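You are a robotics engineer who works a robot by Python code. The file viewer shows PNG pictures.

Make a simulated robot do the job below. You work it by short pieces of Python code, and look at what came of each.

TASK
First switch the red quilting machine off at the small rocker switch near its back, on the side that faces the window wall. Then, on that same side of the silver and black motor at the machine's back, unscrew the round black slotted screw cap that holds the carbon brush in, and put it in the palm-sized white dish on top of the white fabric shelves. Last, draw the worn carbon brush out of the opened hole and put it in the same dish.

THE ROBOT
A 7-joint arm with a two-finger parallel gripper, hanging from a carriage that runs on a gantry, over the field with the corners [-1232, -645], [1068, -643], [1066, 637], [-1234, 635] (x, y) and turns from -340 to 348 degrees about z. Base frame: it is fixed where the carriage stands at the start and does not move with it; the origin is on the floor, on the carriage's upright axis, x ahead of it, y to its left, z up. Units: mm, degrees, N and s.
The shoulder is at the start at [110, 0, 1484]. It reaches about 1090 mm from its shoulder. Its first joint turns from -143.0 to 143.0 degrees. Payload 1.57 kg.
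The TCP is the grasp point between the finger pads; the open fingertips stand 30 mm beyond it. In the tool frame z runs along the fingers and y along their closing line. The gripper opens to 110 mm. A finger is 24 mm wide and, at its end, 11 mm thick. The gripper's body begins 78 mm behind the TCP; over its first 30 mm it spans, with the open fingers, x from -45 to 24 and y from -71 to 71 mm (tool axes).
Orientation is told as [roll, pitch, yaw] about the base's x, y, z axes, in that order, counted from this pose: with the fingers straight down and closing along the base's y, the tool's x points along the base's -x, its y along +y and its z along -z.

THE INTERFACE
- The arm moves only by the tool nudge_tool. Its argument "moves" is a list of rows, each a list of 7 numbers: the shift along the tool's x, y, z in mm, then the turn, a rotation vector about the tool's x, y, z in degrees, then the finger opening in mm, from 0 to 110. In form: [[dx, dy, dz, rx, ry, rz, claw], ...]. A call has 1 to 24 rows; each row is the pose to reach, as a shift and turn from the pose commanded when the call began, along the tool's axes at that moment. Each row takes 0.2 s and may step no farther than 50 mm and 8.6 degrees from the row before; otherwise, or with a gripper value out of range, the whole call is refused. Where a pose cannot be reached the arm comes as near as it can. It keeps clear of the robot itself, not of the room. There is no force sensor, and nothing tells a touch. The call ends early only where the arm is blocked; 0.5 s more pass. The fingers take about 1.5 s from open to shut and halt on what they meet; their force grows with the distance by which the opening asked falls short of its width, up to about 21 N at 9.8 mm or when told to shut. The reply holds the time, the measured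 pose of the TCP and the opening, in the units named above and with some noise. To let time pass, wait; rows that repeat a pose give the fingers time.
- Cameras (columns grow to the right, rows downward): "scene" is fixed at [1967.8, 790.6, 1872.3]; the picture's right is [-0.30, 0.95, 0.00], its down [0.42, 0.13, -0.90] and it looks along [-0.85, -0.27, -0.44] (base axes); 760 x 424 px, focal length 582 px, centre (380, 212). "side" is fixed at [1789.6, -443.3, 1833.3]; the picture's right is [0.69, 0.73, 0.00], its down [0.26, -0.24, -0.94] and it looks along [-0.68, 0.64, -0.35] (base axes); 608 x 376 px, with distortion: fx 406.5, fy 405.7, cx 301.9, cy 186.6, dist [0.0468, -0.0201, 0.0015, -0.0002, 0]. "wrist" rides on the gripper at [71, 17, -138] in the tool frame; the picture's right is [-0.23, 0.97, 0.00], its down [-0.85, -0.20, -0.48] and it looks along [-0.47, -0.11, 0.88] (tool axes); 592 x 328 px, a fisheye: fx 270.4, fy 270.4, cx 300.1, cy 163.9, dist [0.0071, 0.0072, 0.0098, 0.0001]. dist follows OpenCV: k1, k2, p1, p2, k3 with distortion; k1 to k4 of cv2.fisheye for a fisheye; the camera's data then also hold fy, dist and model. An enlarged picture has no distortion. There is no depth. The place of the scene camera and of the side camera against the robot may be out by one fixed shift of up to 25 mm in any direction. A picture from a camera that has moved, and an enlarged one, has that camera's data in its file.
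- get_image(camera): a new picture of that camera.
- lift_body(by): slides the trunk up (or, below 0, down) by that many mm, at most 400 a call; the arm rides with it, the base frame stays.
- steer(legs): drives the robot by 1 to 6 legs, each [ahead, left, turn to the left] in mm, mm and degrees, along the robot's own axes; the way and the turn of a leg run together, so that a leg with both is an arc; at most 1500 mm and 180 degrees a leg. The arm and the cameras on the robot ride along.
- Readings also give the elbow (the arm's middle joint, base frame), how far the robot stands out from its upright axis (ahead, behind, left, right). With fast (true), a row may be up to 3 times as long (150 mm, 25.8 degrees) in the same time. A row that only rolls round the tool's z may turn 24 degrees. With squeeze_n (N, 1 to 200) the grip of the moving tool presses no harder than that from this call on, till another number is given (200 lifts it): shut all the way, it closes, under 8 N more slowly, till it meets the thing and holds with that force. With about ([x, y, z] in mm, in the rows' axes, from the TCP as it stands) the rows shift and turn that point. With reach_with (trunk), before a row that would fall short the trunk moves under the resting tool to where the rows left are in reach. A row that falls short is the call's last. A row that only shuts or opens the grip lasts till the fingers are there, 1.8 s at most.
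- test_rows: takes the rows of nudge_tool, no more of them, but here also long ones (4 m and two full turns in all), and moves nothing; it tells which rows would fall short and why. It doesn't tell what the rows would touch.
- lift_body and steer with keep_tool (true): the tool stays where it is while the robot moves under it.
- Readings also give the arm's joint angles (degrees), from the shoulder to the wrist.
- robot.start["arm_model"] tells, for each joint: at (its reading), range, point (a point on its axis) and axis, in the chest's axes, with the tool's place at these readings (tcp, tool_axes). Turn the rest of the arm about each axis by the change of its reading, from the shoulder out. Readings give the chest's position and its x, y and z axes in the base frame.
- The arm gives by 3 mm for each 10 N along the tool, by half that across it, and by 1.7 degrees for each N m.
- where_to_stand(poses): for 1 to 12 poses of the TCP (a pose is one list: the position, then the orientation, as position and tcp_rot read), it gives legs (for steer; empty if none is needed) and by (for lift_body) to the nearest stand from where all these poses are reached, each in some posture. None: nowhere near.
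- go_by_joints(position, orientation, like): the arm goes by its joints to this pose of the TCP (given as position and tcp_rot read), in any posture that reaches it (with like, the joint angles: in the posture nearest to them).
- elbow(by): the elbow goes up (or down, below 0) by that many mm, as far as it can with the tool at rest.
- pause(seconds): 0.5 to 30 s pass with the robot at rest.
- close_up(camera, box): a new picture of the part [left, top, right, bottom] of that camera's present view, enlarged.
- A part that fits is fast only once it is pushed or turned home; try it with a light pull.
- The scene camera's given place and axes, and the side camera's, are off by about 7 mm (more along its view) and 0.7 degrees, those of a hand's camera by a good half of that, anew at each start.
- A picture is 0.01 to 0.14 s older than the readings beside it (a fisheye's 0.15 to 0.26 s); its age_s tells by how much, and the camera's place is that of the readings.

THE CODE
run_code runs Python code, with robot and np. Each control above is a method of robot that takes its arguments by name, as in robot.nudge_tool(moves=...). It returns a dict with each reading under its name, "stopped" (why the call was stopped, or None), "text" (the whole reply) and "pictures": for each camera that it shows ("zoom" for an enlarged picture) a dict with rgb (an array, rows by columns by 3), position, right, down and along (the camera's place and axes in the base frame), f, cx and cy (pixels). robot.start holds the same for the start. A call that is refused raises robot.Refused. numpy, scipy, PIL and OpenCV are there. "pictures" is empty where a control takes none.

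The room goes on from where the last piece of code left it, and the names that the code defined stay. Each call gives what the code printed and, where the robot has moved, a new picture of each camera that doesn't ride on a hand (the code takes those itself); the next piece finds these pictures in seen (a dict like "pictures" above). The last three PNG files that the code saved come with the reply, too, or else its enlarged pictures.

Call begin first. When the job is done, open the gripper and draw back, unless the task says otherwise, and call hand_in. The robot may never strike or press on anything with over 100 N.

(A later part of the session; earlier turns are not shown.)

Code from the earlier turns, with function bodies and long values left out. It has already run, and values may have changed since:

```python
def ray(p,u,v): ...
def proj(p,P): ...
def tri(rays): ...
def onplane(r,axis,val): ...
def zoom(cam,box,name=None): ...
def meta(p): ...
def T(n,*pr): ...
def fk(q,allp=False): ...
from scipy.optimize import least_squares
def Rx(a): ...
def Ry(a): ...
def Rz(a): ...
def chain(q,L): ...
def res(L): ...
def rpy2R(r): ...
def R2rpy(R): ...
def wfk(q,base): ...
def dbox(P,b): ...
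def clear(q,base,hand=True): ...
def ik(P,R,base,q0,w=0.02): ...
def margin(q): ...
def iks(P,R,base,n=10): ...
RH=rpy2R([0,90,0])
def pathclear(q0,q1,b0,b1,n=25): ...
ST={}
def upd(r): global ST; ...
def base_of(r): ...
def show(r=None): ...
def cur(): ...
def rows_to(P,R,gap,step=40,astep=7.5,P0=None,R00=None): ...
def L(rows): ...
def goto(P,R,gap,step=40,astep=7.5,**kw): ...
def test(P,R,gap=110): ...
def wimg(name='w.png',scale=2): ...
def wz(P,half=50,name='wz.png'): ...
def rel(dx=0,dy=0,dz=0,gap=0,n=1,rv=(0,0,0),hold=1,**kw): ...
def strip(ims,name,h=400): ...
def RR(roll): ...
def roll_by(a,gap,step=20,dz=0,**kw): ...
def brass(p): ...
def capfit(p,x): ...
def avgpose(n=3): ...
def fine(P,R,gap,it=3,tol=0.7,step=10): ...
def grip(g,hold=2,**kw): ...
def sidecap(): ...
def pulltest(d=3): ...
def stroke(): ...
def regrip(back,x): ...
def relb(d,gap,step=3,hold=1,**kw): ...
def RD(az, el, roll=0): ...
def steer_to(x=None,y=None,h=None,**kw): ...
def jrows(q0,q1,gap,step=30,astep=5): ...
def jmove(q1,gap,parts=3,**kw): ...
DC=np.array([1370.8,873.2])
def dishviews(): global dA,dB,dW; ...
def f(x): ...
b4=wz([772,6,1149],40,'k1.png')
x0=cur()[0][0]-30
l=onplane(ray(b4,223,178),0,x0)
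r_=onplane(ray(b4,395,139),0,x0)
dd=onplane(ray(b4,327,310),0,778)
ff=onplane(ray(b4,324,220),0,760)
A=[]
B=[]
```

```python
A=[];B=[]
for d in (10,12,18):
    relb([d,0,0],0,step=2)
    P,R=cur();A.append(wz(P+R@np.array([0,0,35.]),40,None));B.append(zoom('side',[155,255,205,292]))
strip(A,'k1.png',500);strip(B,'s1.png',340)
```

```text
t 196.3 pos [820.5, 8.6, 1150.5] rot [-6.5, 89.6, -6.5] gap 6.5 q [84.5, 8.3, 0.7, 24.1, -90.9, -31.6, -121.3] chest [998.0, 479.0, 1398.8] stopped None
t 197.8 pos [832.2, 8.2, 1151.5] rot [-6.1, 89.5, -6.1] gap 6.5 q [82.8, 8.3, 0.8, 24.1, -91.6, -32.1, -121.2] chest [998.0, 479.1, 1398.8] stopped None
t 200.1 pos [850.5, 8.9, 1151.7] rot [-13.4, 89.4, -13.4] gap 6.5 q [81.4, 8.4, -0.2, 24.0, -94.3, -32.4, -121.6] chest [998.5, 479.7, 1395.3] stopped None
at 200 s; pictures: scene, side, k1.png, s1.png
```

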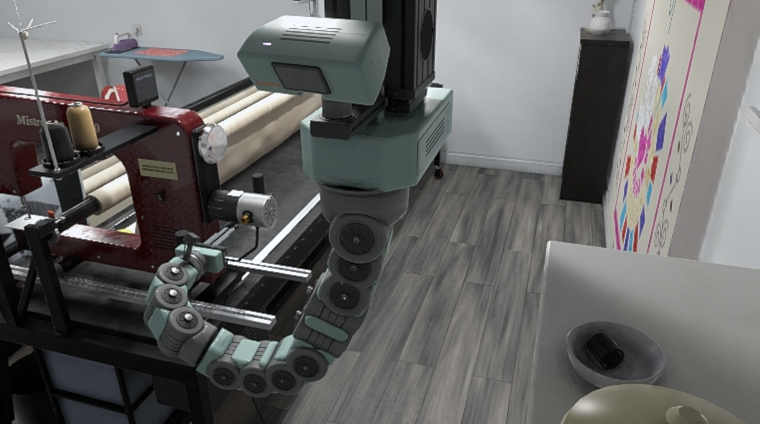

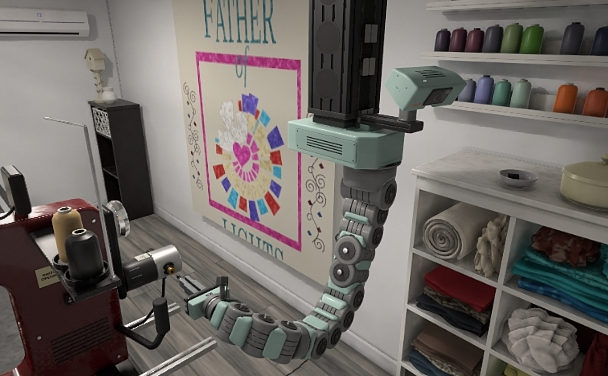

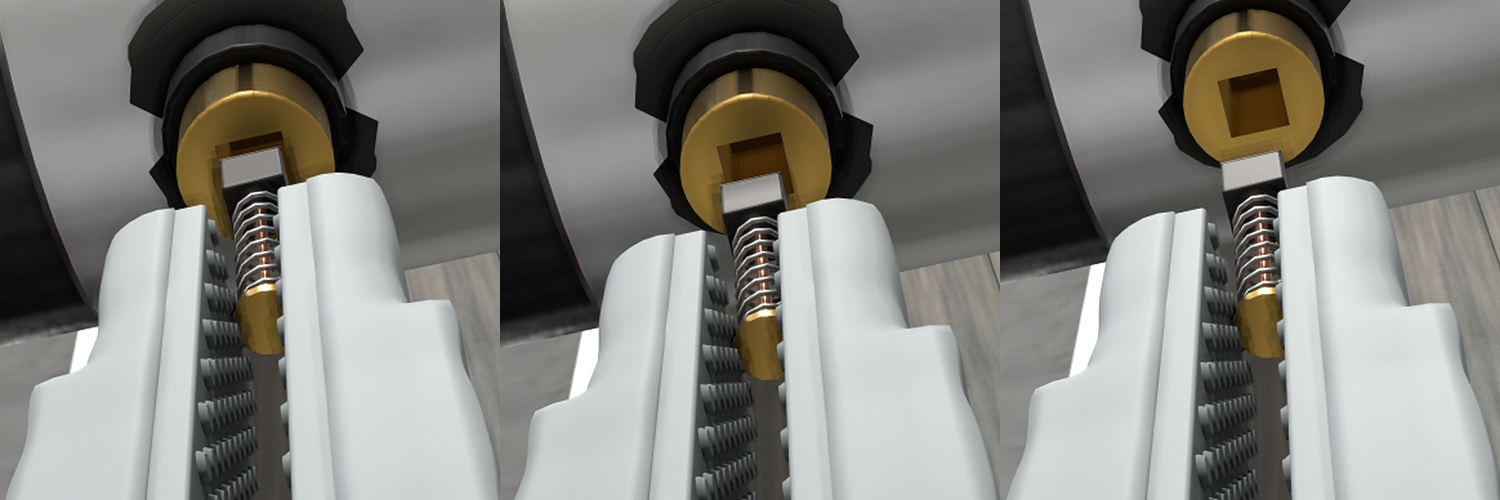

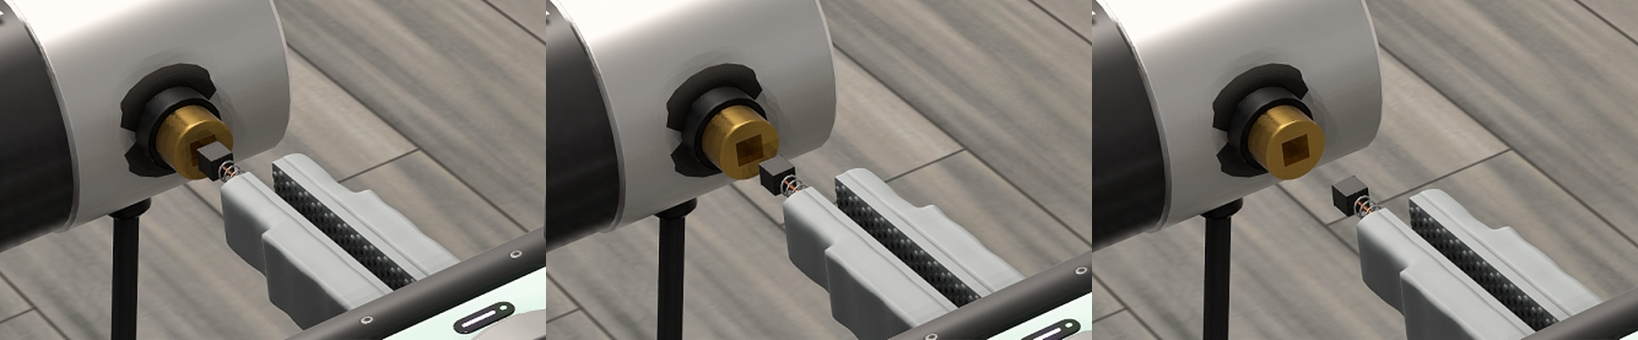

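```python
def hold_view(name=None):
    P,R=cur();return wz(P+R@np.array([0,0,35.]),40,name)
goto([880,62,1215],RH,0,step=12)
steer_to(h=45);steer_to(1000,330,None);steer_to(960,230,None);steer_to(h=97)
hold_view('k1.png')
```

```text
t 202.1 pos [881.5, 60.3, 1212.5] rot [162.6, 89.6, 162.7] gap 6.5 q [75.5, 7.4, 0.7, 28.3, -99.2, -33.4, -136.6] chest [998.1, 478.8, 1396.2] stopped None
t 204.4 pos [1217.8, 101.5, 1213.0] rot [160.5, 89.7, -153.6] gap 6.5 q [75.5, 7.4, 0.7, 28.3, -99.2, -33.4, -136.5] chest [998.1, 478.9, 1396.1] stopped None
[997.2, 475.5, 45.5] [335.0, 145.0, 100.0, 486.0]
t 206.0 pos [1219.5, -47.2, 1212.7] rot [161.7, 89.7, -152.6] gap 6.5 q [75.5, 7.4, 0.7, 28.3, -99.2, -33.4, -136.5] chest [1000.0, 330.2, 1397.0] stopped None
[997.3, 330.3, 45.5] [335.0, 145.0, 100.0, 486.0]
t 207.4 pos [1179.4, -148.0, 1213.0] rot [161.7, 89.7, -152.7] gap 6.5 q [75.5, 7.4, 0.7, 28.3, -99.2, -33.4, -136.5] chest [960.6, 229.9, 1395.9] stopped None
[955.6, 229.2, 45.3] [335.0, 145.0, 100.0, 486.0]
t 210.2 pos [1392.7, 174.1, 1213.4] rot [160.9, 89.5, -100.9] gap 6.5 q [75.5, 7.4, 0.7, 28.3, -99.2, -33.4, -136.5] chest [960.6, 230.0, 1395.8] stopped None
[964.1, 229.7, 97.9] [335.0, 145.0, 100.0, 486.0]
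at 210 s; pictures: scene, side, k1.png
```

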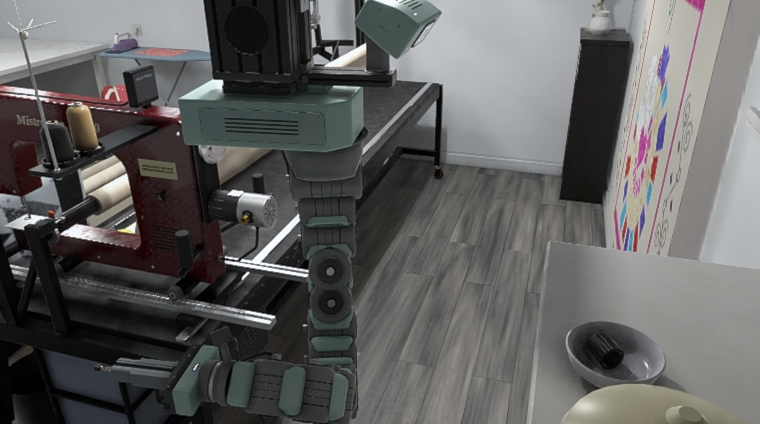

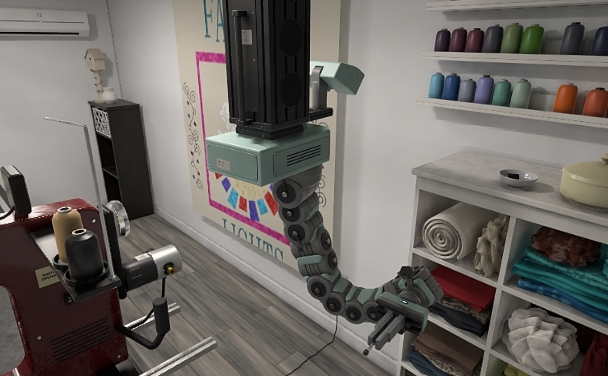

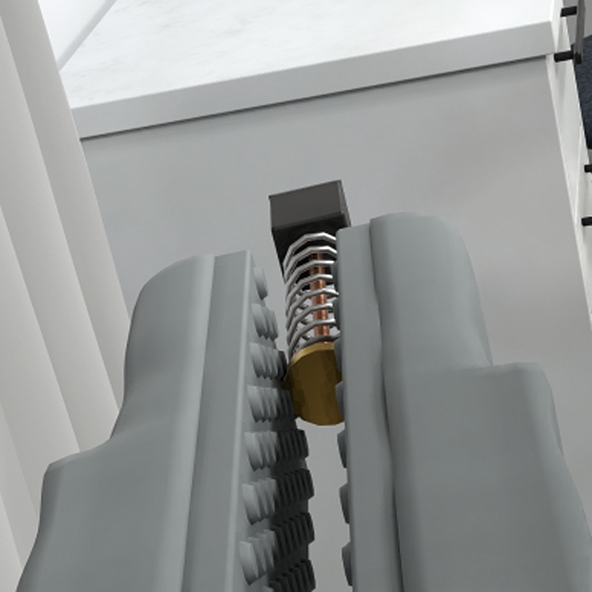

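```python
hs=zoom('scene',[85,345,165,390],'s1.png')
jmove(np.array([88,35.5,-11,11.5,-26,-35.3,-153.]),0,4)
upd(robot.lift_body(by=14));show()
q=np.array(ST['joint angles']);b_=base_of(ST)
b1=[800,200,b_[2],b_[3]];b2=[800,200,b_[2],134]
print(pathclear(q,q,b_,b1),pathclear(q,q,b1,b2));print(wfk(q,b2)[0])
hold_view('k1.png')
```

```text
t 211.8 pos [1536.9, 228.5, 1206.4] rot [7.3, 72.1, 119.3] gap 6.4 q [82.4, 14.5, -6.6, 23.8, -87.0, -32.8, -140.9] chest [959.9, 228.6, 1394.5] stopped None
   wanted [  78.6   14.4   -2.2   24.1  -80.9  -33.9 -140.6] (233, 'shelf', np.float64(1.0))
t 213.4 pos [1653.4, 330.7, 1271.1] rot [-3.3, 60.9, 128.5] gap 6.3 q [89.4, 21.1, -12.8, 19.5, -71.7, -33.0, -143.8] chest [961.1, 230.1, 1405.8] stopped None
   wanted [  84.3   21.5   -8.1   19.7  -66.7  -33.6 -144.9] (208, 'shelf', np.float64(1.0))
t 215.2 pos [1707.7, 451.1, 1383.6] rot [-5.6, 56.2, 146.6] gap 6.3 q [94.8, 28.9, -16.2, 14.3, -50.3, -33.9, -145.4] chest [960.6, 229.4, 1405.4] stopped None
   wanted [  88.7   28.3  -11.9   15.5  -48.8  -34.2 -148.4] (185, 'pot', np.float64(1.0))
t 217.4 pos [1684.6, 553.4, 1497.8] rot [-6.3, 52.2, 165.8] gap 6.3 q [93.5, 36.0, -13.9, 11.0, -23.8, -35.2, -150.3] chest [960.6, 229.5, 1405.4] stopped None
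   wanted [  88.    35.5  -11.    11.5  -26.   -35.3 -153. ] (151, 'pot', np.float64(1.0))
t 218.3 pos [1686.0, 552.3, 1509.6] rot [-6.3, 52.2, 165.8] gap 6.3 q [94.2, 36.1, -14.3, 10.8, -23.5, -35.1, -149.9] chest [961.2, 228.6, 1416.5] stopped None
(156, 'pot', np.float64(0.0)) (64, 'pot', np.float64(0.5))
[1196.93  888.81 1506.87]
at 218 s; pictures: scene, side, s1.png, k1.png
```

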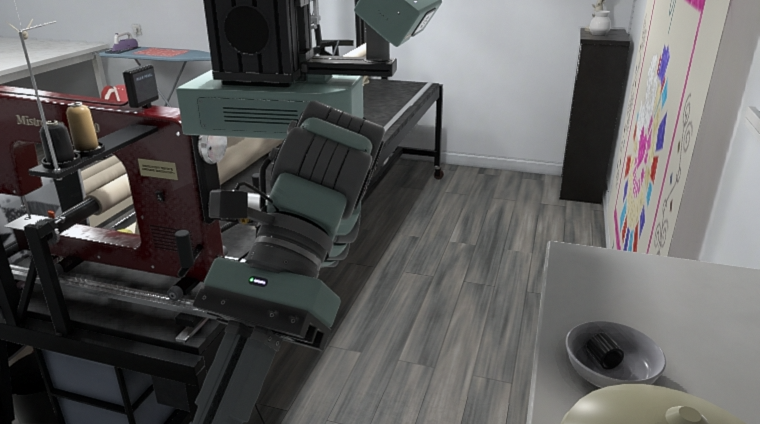

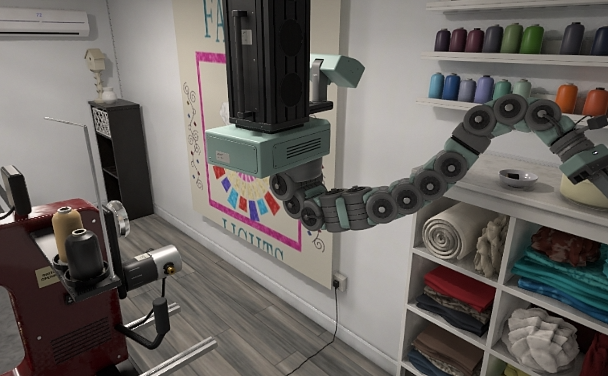

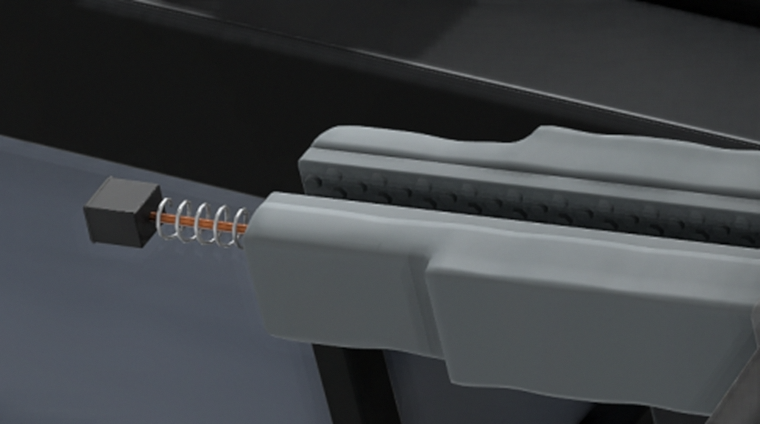

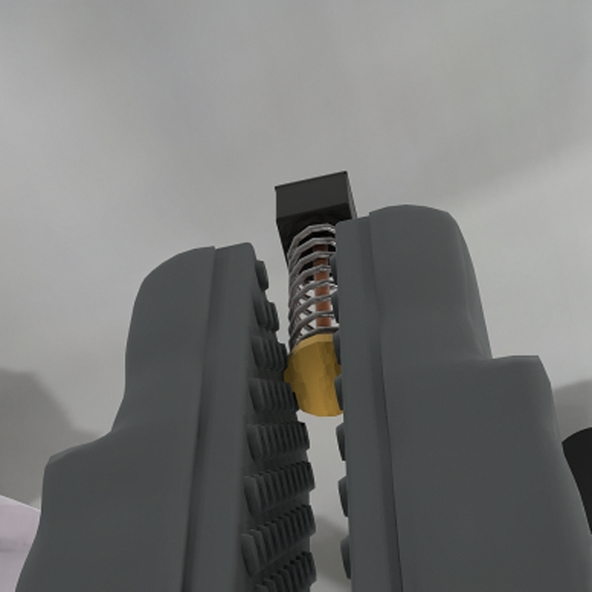

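```python
steer_to(785,200,None);steer_to(h=134)
steer_to(870,200,None)
dz3=wz(np.r_[DC,1405],70,'k1.png');dA=zoom('scene',[540,285,700,405],'s1.png')
```

```text
t 219.9 pos [1513.9, 524.8, 1509.2] rot [-6.3, 52.2, 165.8] gap 6.3 q [94.1, 36.1, -14.3, 10.9, -23.5, -35.1, -149.9] chest [788.5, 199.7, 1416.8] stopped None
[788.9, 202.8, 98.2] [335.0, 140.0, 100.0, 797.0]
t 221.9 pos [1184.2, 888.9, 1509.3] rot [-6.2, 52.2, -158.2] gap 6.3 q [94.1, 36.1, -14.3, 10.8, -23.7, -35.1, -149.9] chest [788.8, 199.8, 1416.8] stopped None
[789.2, 198.7, 134.2] [335.0, 140.0, 100.0, 797.0]
t 223.2 pos [1265.4, 889.6, 1508.9] rot [-6.4, 52.3, -158.2] gap 6.3 q [94.1, 36.1, -14.3, 10.8, -23.5, -35.1, -149.9] chest [869.9, 199.9, 1417.0] stopped None
[870.0, 198.2, 133.9] [335.0, 140.0, 100.0, 797.0]
at 223 s; pictures: scene, side, k1.png, s1.png
```

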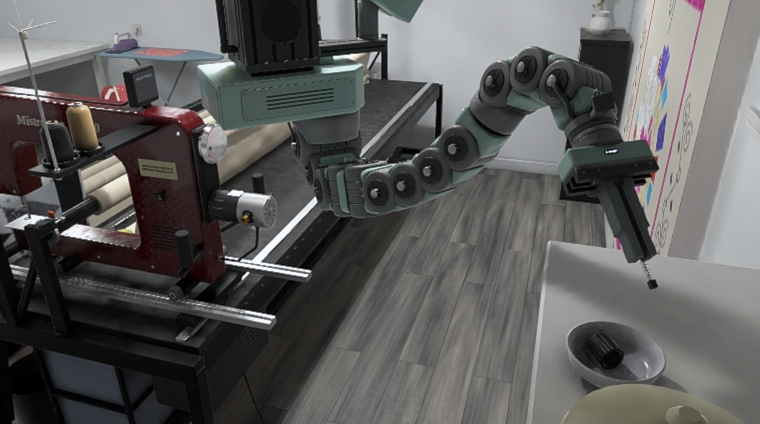

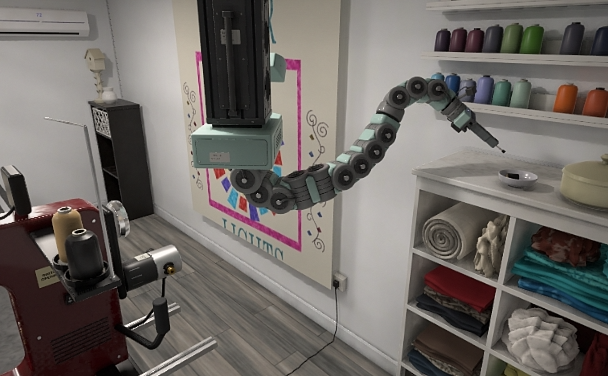

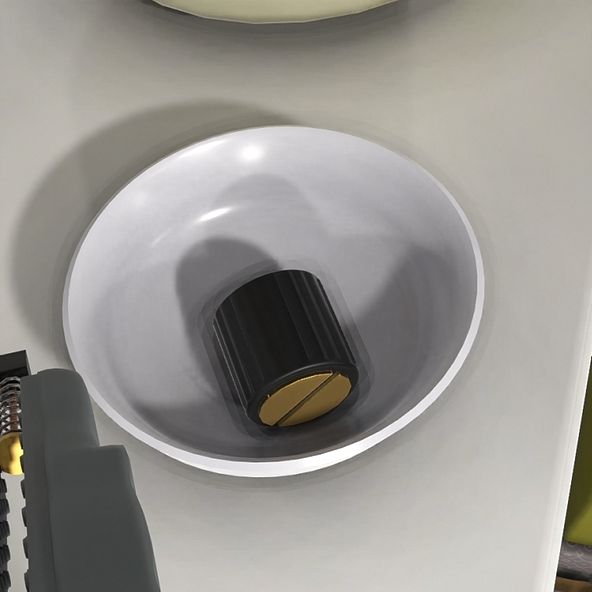

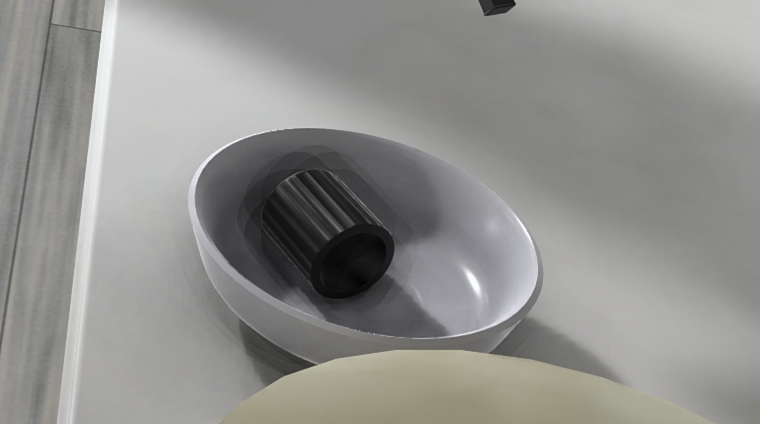

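```python
rim4=[(63,315),(80,240),(130,180),(200,140),(290,126),(380,146),(450,198),(484,275),(470,350),(420,412),(340,455),(250,465),(160,448),(90,390)]
def f(x): return [np.linalg.norm(onplane(ray(dz3,u,v),2,1419.5)[:2]-x[:2])-x[2] for u,v in rim4]
s=least_squares(f,[1371,873,52]);print(s.x);c0=s.x[:2]
E0=onplane(ray(dz3,305,397),2,1408)-np.r_[c0,0];E1=onplane(ray(dz3,270,274),2,1421.5)-np.r_[c0,16];print(E0,E1)
def bowlz(r): return np.interp(r,[0,22,32,40,46,50,53,53.5],[1390,1390,1393.5,1400,1409,1419.5,1419.5,1380])
def capd(P):
    ax=E1-E0;Ln=np.linalg.norm(ax);ax=ax/Ln;t=(P-E0)@ax;rr=np.linalg.norm(P-E0-t[:,None]*ax,axis=1)
    d=np.c_[np.maximum(-t,t-Ln),rr-16];return np.linalg.norm(np.maximum(d,0),axis=1)+np.minimum(d.max(1),0)
FP=np.array([[x*(10 if z>8 else 12.5),y*(18 if z>8 else 21),z] for x in (-1,0,1) for y in np.linspace(-1,1,7) for z in np.arange(-30,31,3.)])
BP=np.array([[x,y,z] for x in (-4,4) for y in (-4,4) for z in (30,40,47,55.)])
out=[]
for az in (0,10,20,30,40,50):
  for el in (45,):
    R=RD(az,el);u_=np.array([np.cos(np.radians(az)),np.sin(np.radians(az)),0]);best=None
    for tx in range(-10,38,2):
      for ty in range(-36,38,2):
        if np.hypot(tx,ty)>35: continue
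        foot=np.array([[tx,ty,1396.]])-u_*np.linspace(0,36,7)[:,None]
        if capd(foot).min()<3 or np.hypot(*foot[-1,:2])>36: continue
        for tz in np.arange(1395,1430,1.):
            P=np.array([tx,ty,tz])-R[:,2]*55;F=FP@R.T+P;Bq=BP@R.T+P
            if min(capd(F).min(),(F[:,2]-bowlz(np.hypot(F[:,0],F[:,1]))).min()*.7)>3 and (Bq[:,2]-bowlz(np.hypot(Bq[:,0],Bq[:,1]))).min()>2 and capd(Bq).min()>3:
                if best is None or tz<best[0]: best=(tz,tx,ty)
                break
    print(az,el,best)
```

```text
[1370.16  874.94   52.76]
[ -24.12  -16.66 1408.  ] [   2.41   -1.58 1405.5 ]
0 45 (np.float64(1406.0), 14, 28)
10 45 (np.float64(1408.0), 10, 30)
20 45 (np.float64(1408.0), 4, 32)
30 45 (np.float64(1409.0), 0, 34)
40 45 (np.float64(1410.0), -6, 34)
50 45 (np.float64(1411.0), 34, -6)
at 223 s; pictures: none, as the robot has not moved
```

```python
RB=RD(10,45);TIP=np.r_[DC+np.array([12,29.]),1408];PB=TIP-RB[:,2]*55;print(PB)
for bx,by in ((950,220),(930,240),(920,260)):
    b=[bx,by,1417,134]
    for dz in (0,40):
        q,e=ik(PB+[0,0,dz],RB,b,np.array(ST['joint angles']));print(bx,by,q,round(e,2),round(margin(q),1),clear(q,b,False))
```

```text
[1344.5   895.45 1446.89]
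950 220 [  77.1    37.     -6.12    6.27  -34.67  -35.37 -139.52] 0.0 0.0 (98, 'wshelf')
950 220 [  70.76   37.     -2.35    7.64  -37.43  -35.72 -145.16] 16.66 0.0 (112, 'shelf')
930 240 [  87.67   36.76  -11.12    7.19  -31.64  -36.2  -139.21] 0.0 0.7 (98, 'wshelf')
930 240 [  73.25   37.     -2.31    7.91  -36.14  -35.88 -147.18] 11.77 0.0 (104, 'shelf')
920 260 [  93.12   35.88  -13.69    9.01  -31.94  -37.41 -141.3 ] 0.0 3.4 (91, 'shelf')
920 260 [  75.     37.     -2.32    8.32  -35.46  -36.42 -149.07] 4.8 0.0 (95, 'shelf')
at 223 s; pictures: none, as the robot has not moved
```

```python
for el in (36,40):
  for az in (10,18,26):
    R=RD(az,el);u_=np.array([np.cos(np.radians(az)),np.sin(np.radians(az)),0]);best=None
    for tx in range(0,38,2):
      for ty in range(-10,38,2):
        if np.hypot(tx,ty)>35: continue
        foot=np.array([[tx,ty,1396.]])-u_*np.linspace(0,36,7)[:,None]
        if capd(foot).min()<2 or np.hypot(*foot[-1,:2])>36: continue
        for tz in np.arange(1400,1430,1.):
            P=np.array([tx,ty,tz])-R[:,2]*55;F=FP@R.T+P;Bq=BP@R.T+P
            if min(capd(F).min(),(F[:,2]-bowlz(np.hypot(F[:,0],F[:,1]))).min()*.7)>3 and (Bq[:,2]-bowlz(np.hypot(Bq[:,0],Bq[:,1]))).min()>2 and capd(Bq).min()>3:
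                if best is None or tz<best[0]: best=(tz,tx,ty)
                break
    P=np.r_[DC+best[1:],best[0]]-R[:,2]*55;o=[]
    for dz in (0,35):
        q,e=ik(P+[0,0,dz],R,[935,235,1417,134],np.array(ST['joint angles']));o.append((round(e,1),round(margin(q),1)))
    print(az,el,best,P,o)
```

```text
10 36 (np.float64(1411.0), 10, 30) [1336.98  895.47 1443.33] [(np.float64(0.0), np.float64(8.3)), (np.float64(0.0), np.float64(4.3))]
18 36 (np.float64(1412.0), 6, 32) [1334.48  891.45 1444.33] [(np.float64(0.0), np.float64(7.7)), (np.float64(0.0), np.float64(6.8))]
26 36 (np.float64(1413.0), 4, 34) [1334.81  887.69 1445.33] [(np.float64(0.0), np.float64(7.8)), (np.float64(0.0), np.float64(6.3))]
10 40 (np.float64(1409.0), 10, 30) [1339.31  895.88 1444.35] [(np.float64(0.0), np.float64(6.6)), (np.float64(0.0), np.float64(0.0))]
18 40 (np.float64(1410.0), 6, 32) [1336.73  892.18 1445.35] [(np.float64(0.0), np.float64(5.6)), (np.float64(0.0), np.float64(4.4))]
26 40 (np.float64(1411.0), 4, 34) [1336.93  888.73 1446.35] [(np.float64(0.0), np.float64(5.2)), (np.float64(0.0), np.float64(4.5))]
at 223 s; pictures: none, as the robot has not moved
```

```python
RB=RD(14,40);TIP=np.r_[DC+np.array([9,30.]),1410];PB=TIP-RB[:,2]*55;print(PB)
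steer_to(935,230,None)
print(robot.test_rows(moves=L(rows_to(PB+[0,0,30],RB,0)))['text'])
goto(PB+[0,0,30],RB,0,step=8,astep=3)
dishviews()
```

```text
[1338.92  893.01 1445.35]
t 224.4 pos [1330.9, 919.5, 1509.1] rot [-6.3, 52.3, -158.2] gap 6.3 q [94.1, 36.1, -14.3, 10.8, -23.5, -35.1, -149.9] chest [935.1, 231.4, 1416.5] stopped None
[939.3, 231.0, 134.2] [335.0, 140.0, 100.0, 797.0]
every row is in reach
t 226.7 pos [1337.0, 895.1, 1474.3] rot [-0.2, 49.7, -166.1] gap 6.3 q [88.5, 35.8, -13.0, 9.5, -35.3, -36.5, -144.0] chest [935.1, 231.3, 1418.7] stopped None
at 227 s; pictures: scene, side, s1.png, s2.png, k1.png
```

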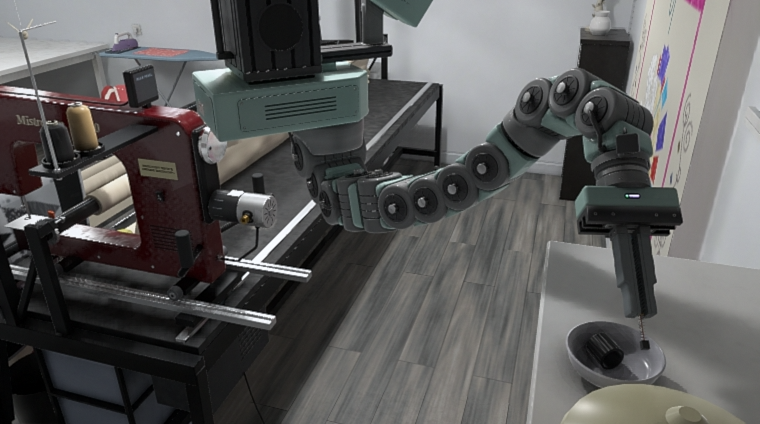

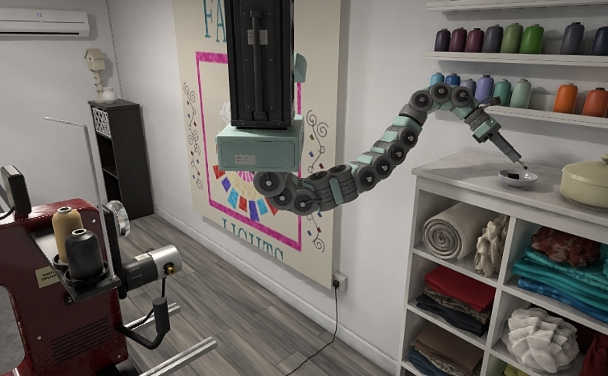

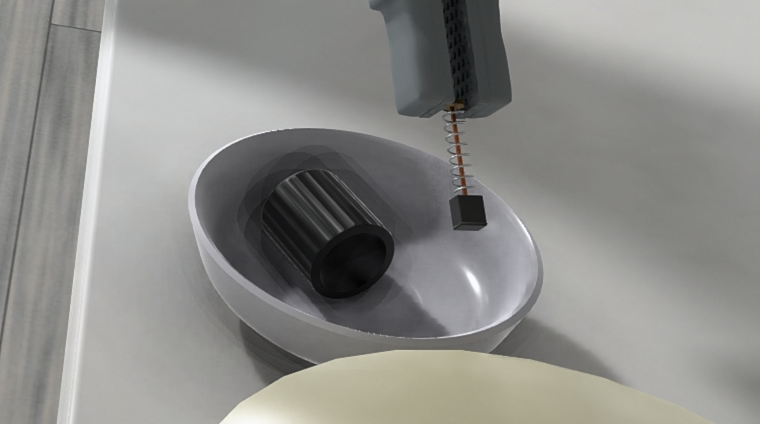

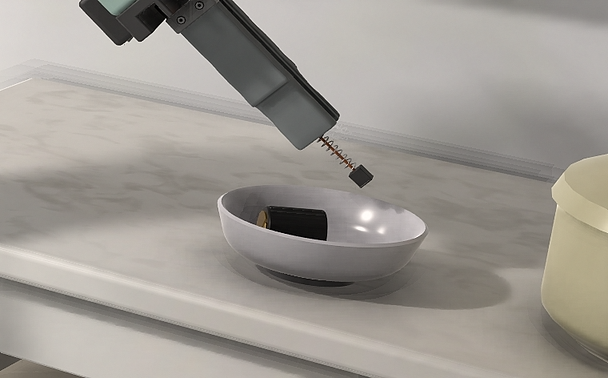

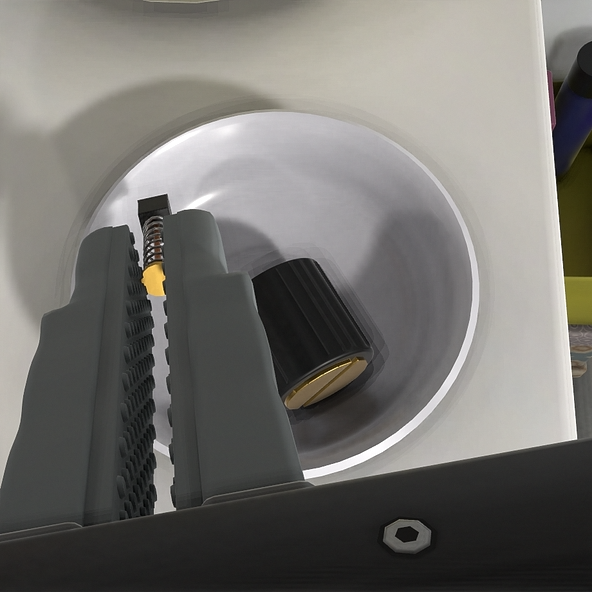

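```python
t_=T('tip',(dA,469,224),(dB,367,182));c_=T('dish ctr',(dA,366,233),(dB,322,215));print(t_-c_)
P,R=cur();print(P+R[:,2]*55-np.r_[DC,1419.5])
relb([3,-4,-18],0,step=4,hold=2)
dishviews()
```

```text
tip [1376.86  921.5  1431.55] [6.02, 6.02]
dish ctr [1365.41  893.92 1413.43] [4.79, 4.79]
[11.45 27.58 18.12]
[ 6.87 32.16 19.23]
t 228.2 pos [1341.6, 887.7, 1457.1] rot [-0.1, 49.7, -166.2] gap 6.3 q [90.2, 34.3, -14.3, 11.0, -37.8, -36.9, -145.6] chest [935.1, 231.2, 1418.7] stopped None
at 228 s; pictures: scene, side, s1.png, s2.png, k1.png
```

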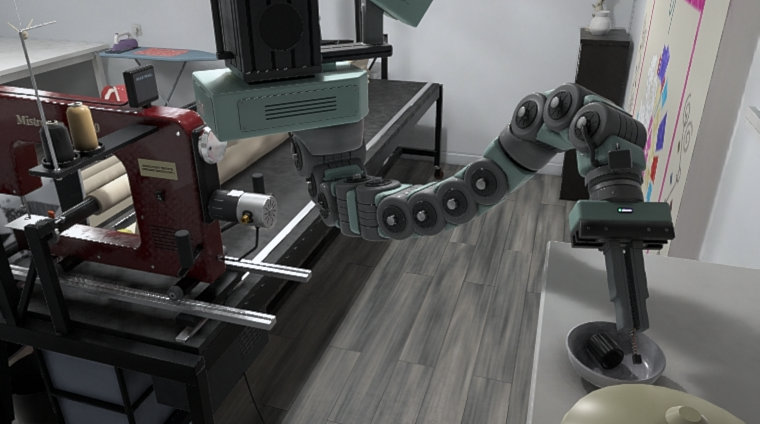

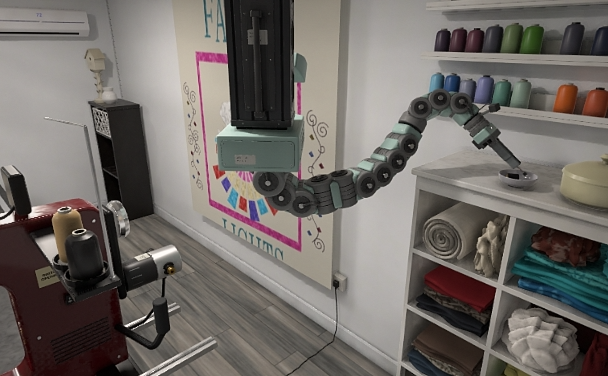

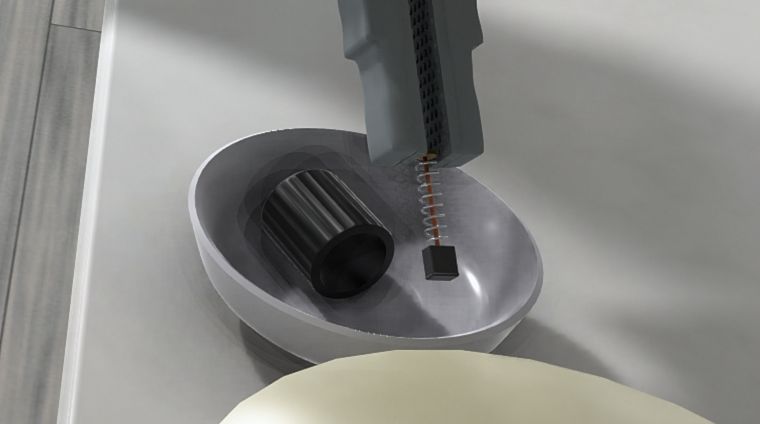

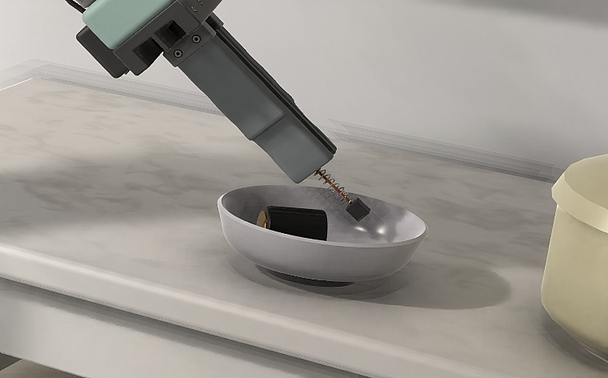

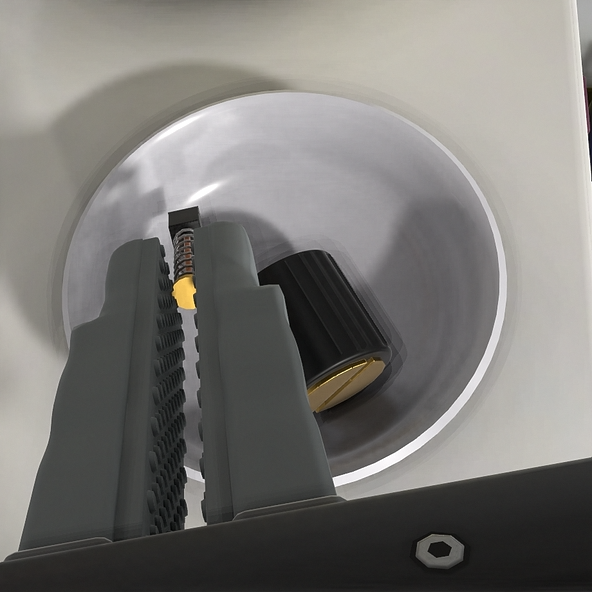

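```python
relb([2,4,-10],0,step=3,hold=2)
e0=zoom('scene',[540,285,700,405])
grip(13,4)
upd(robot.pause(seconds=1))
dishviews();strip([e0,dA],'s1.png',424)
```

```text
t 229.5 pos [1343.3, 894.0, 1448.1] rot [-0.1, 49.7, -166.1] gap 6.3 q [89.9, 34.0, -14.1, 10.9, -37.9, -36.5, -145.0] chest [935.1, 231.2, 1418.7] stopped None
t 230.9 pos [1343.3, 893.9, 1448.0] rot [-0.1, 49.7, -166.1] gap 13.1 q [89.9, 34.0, -14.1, 10.9, -37.9, -36.5, -145.0] chest [935.1, 231.2, 1418.7] stopped None
at 232 s; pictures: scene, side, s2.png, k1.png, s1.png
```

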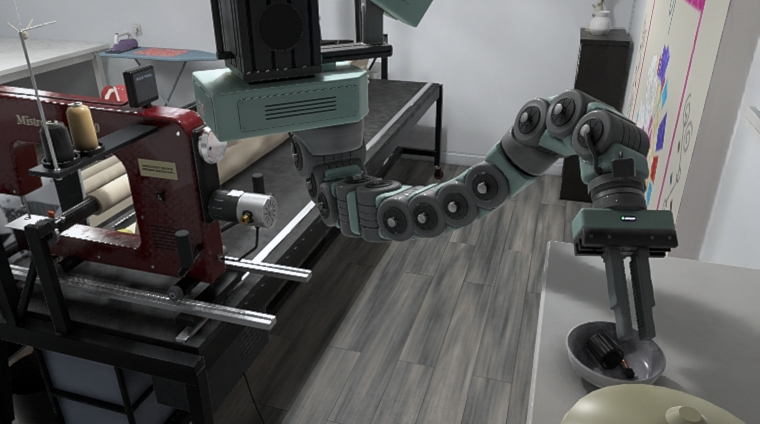

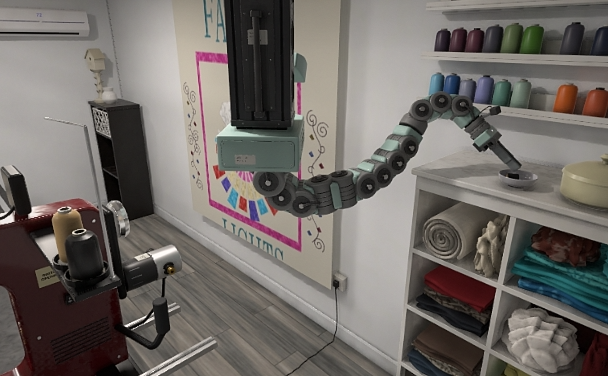

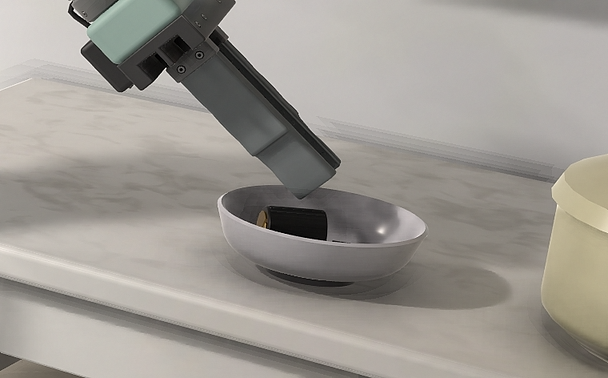

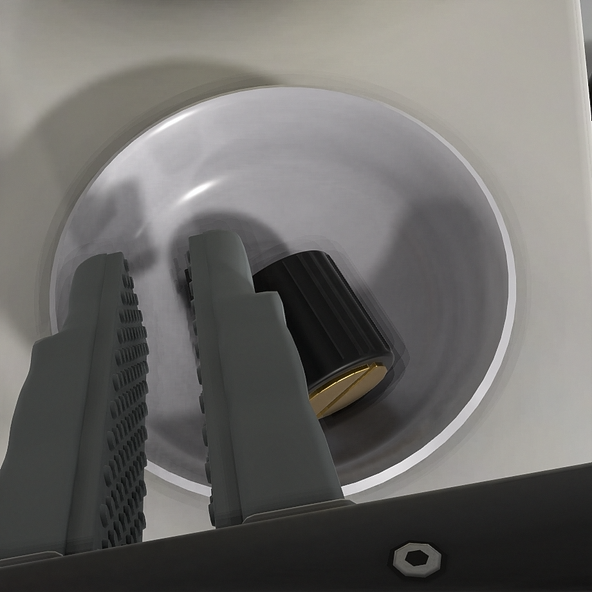

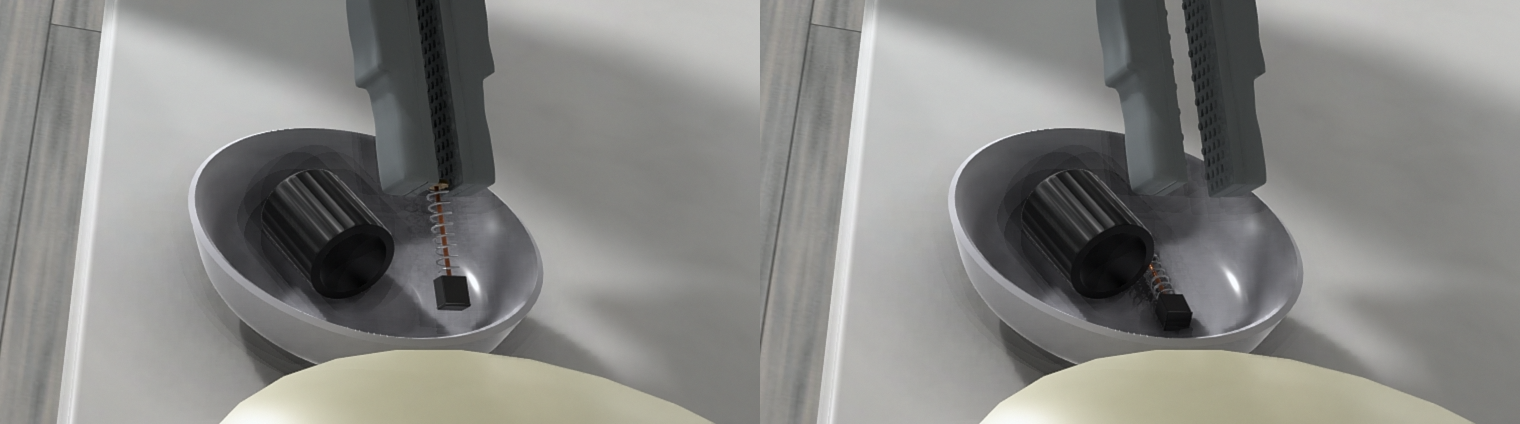

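```python
relb([-5,0,25],13,step=6)
goto([1320,893,1505],RD(24,36),13,step=10,astep=3)
grip(110,5,squeeze_n=200)
steer_to(880,200,None)
f1=wz(np.r_[DC,1400],60,None)
steer_to(790,200,None);steer_to(h=105)
upd(robot.pause(seconds=2))
f2=zoom('scene',[540,285,700,405]);strip([f1,f2],'k1.png',424)
f3=zoom('scene',[120,140,310,260],'s1.png');f4=zoom('side',[20,200,220,340],'s2.png')
```

```text
t 233.5 pos [1338.3, 894.1, 1472.0] rot [-0.1, 49.7, -166.1] gap 13.1 q [88.8, 35.6, -13.2, 9.7, -35.6, -36.5, -144.2] chest [935.1, 231.3, 1418.7] stopped None
t 234.8 pos [1319.9, 893.5, 1505.9] rot [-0.1, 54.0, -156.3] gap 13.1 q [94.0, 34.2, -17.0, 13.7, -35.6, -37.4, -154.8] chest [935.1, 231.2, 1418.7] stopped None
t 237.3 pos [1319.9, 893.5, 1505.4] rot [-0.2, 54.0, -156.3] gap 109.5 q [94.1, 34.1, -17.1, 13.7, -35.7, -37.4, -154.9] chest [935.1, 231.2, 1418.7] stopped None
t 238.6 pos [1264.5, 863.0, 1505.4] rot [-0.3, 54.0, -156.3] gap 109.5 q [94.1, 34.1, -17.0, 13.7, -35.6, -37.4, -154.9] chest [879.3, 199.2, 1418.4] stopped None
[879.3, 200.4, 134.3] [339.0, 140.0, 100.0, 789.0]
t 239.8 pos [1175.3, 860.4, 1504.7] rot [-0.3, 54.0, -156.3] gap 109.5 q [94.1, 34.2, -17.0, 13.7, -35.6, -37.4, -154.9] chest [791.9, 199.8, 1417.9] stopped None
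[788.7, 200.2, 134.2] [339.0, 140.0, 100.0, 789.0]
t 241.8 pos [1447.7, 594.2, 1506.1] rot [-0.3, 54.1, 174.8] gap 109.5 q [94.1, 34.2, -17.0, 13.7, -35.6, -37.4, -154.9] chest [792.3, 199.8, 1417.9] stopped None
[790.5, 202.5, 105.4] [339.0, 140.0, 100.0, 789.0]
at 244 s; pictures: scene, side, k1.png, s1.png, s2.png
```

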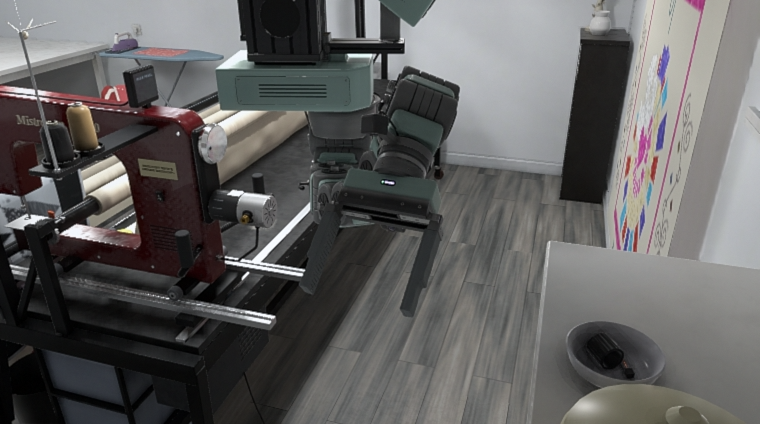

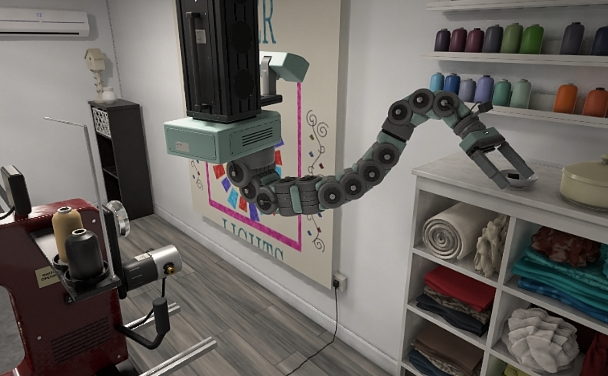

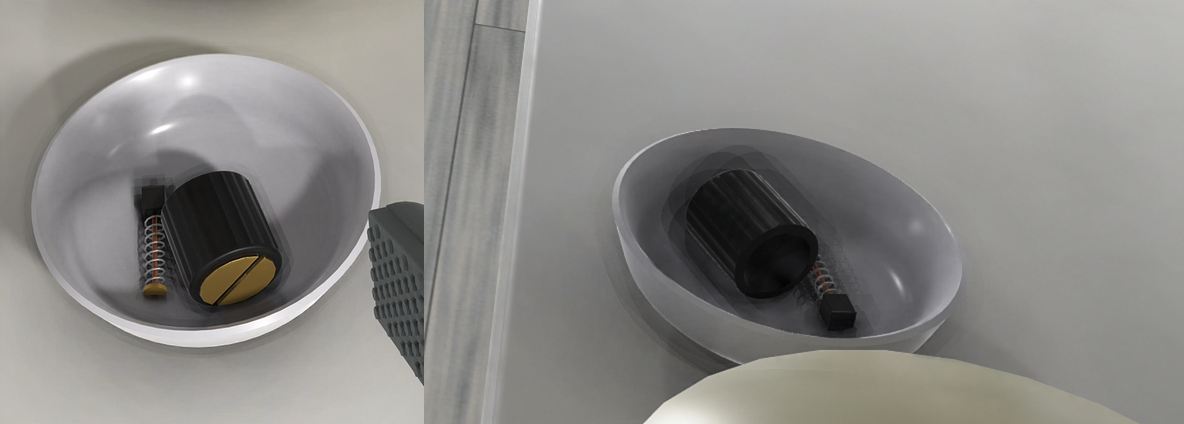

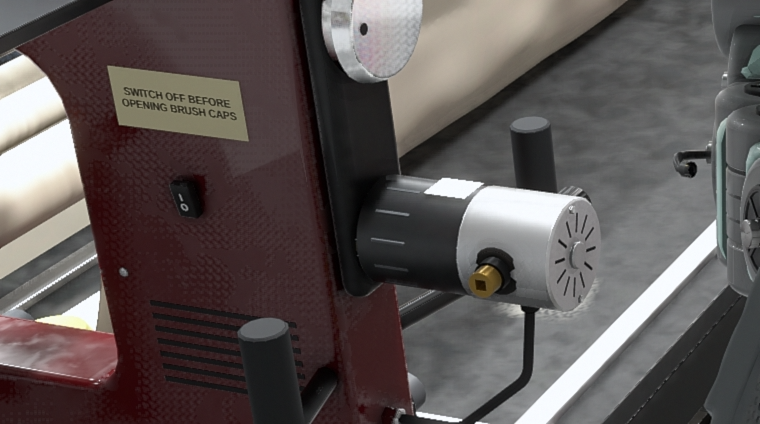

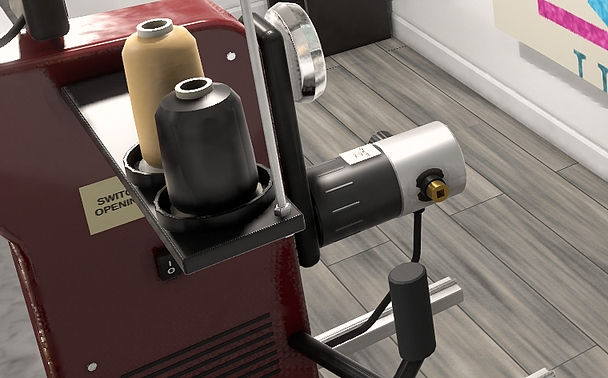

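Request:
hand_in()

```text
Handed in.
```

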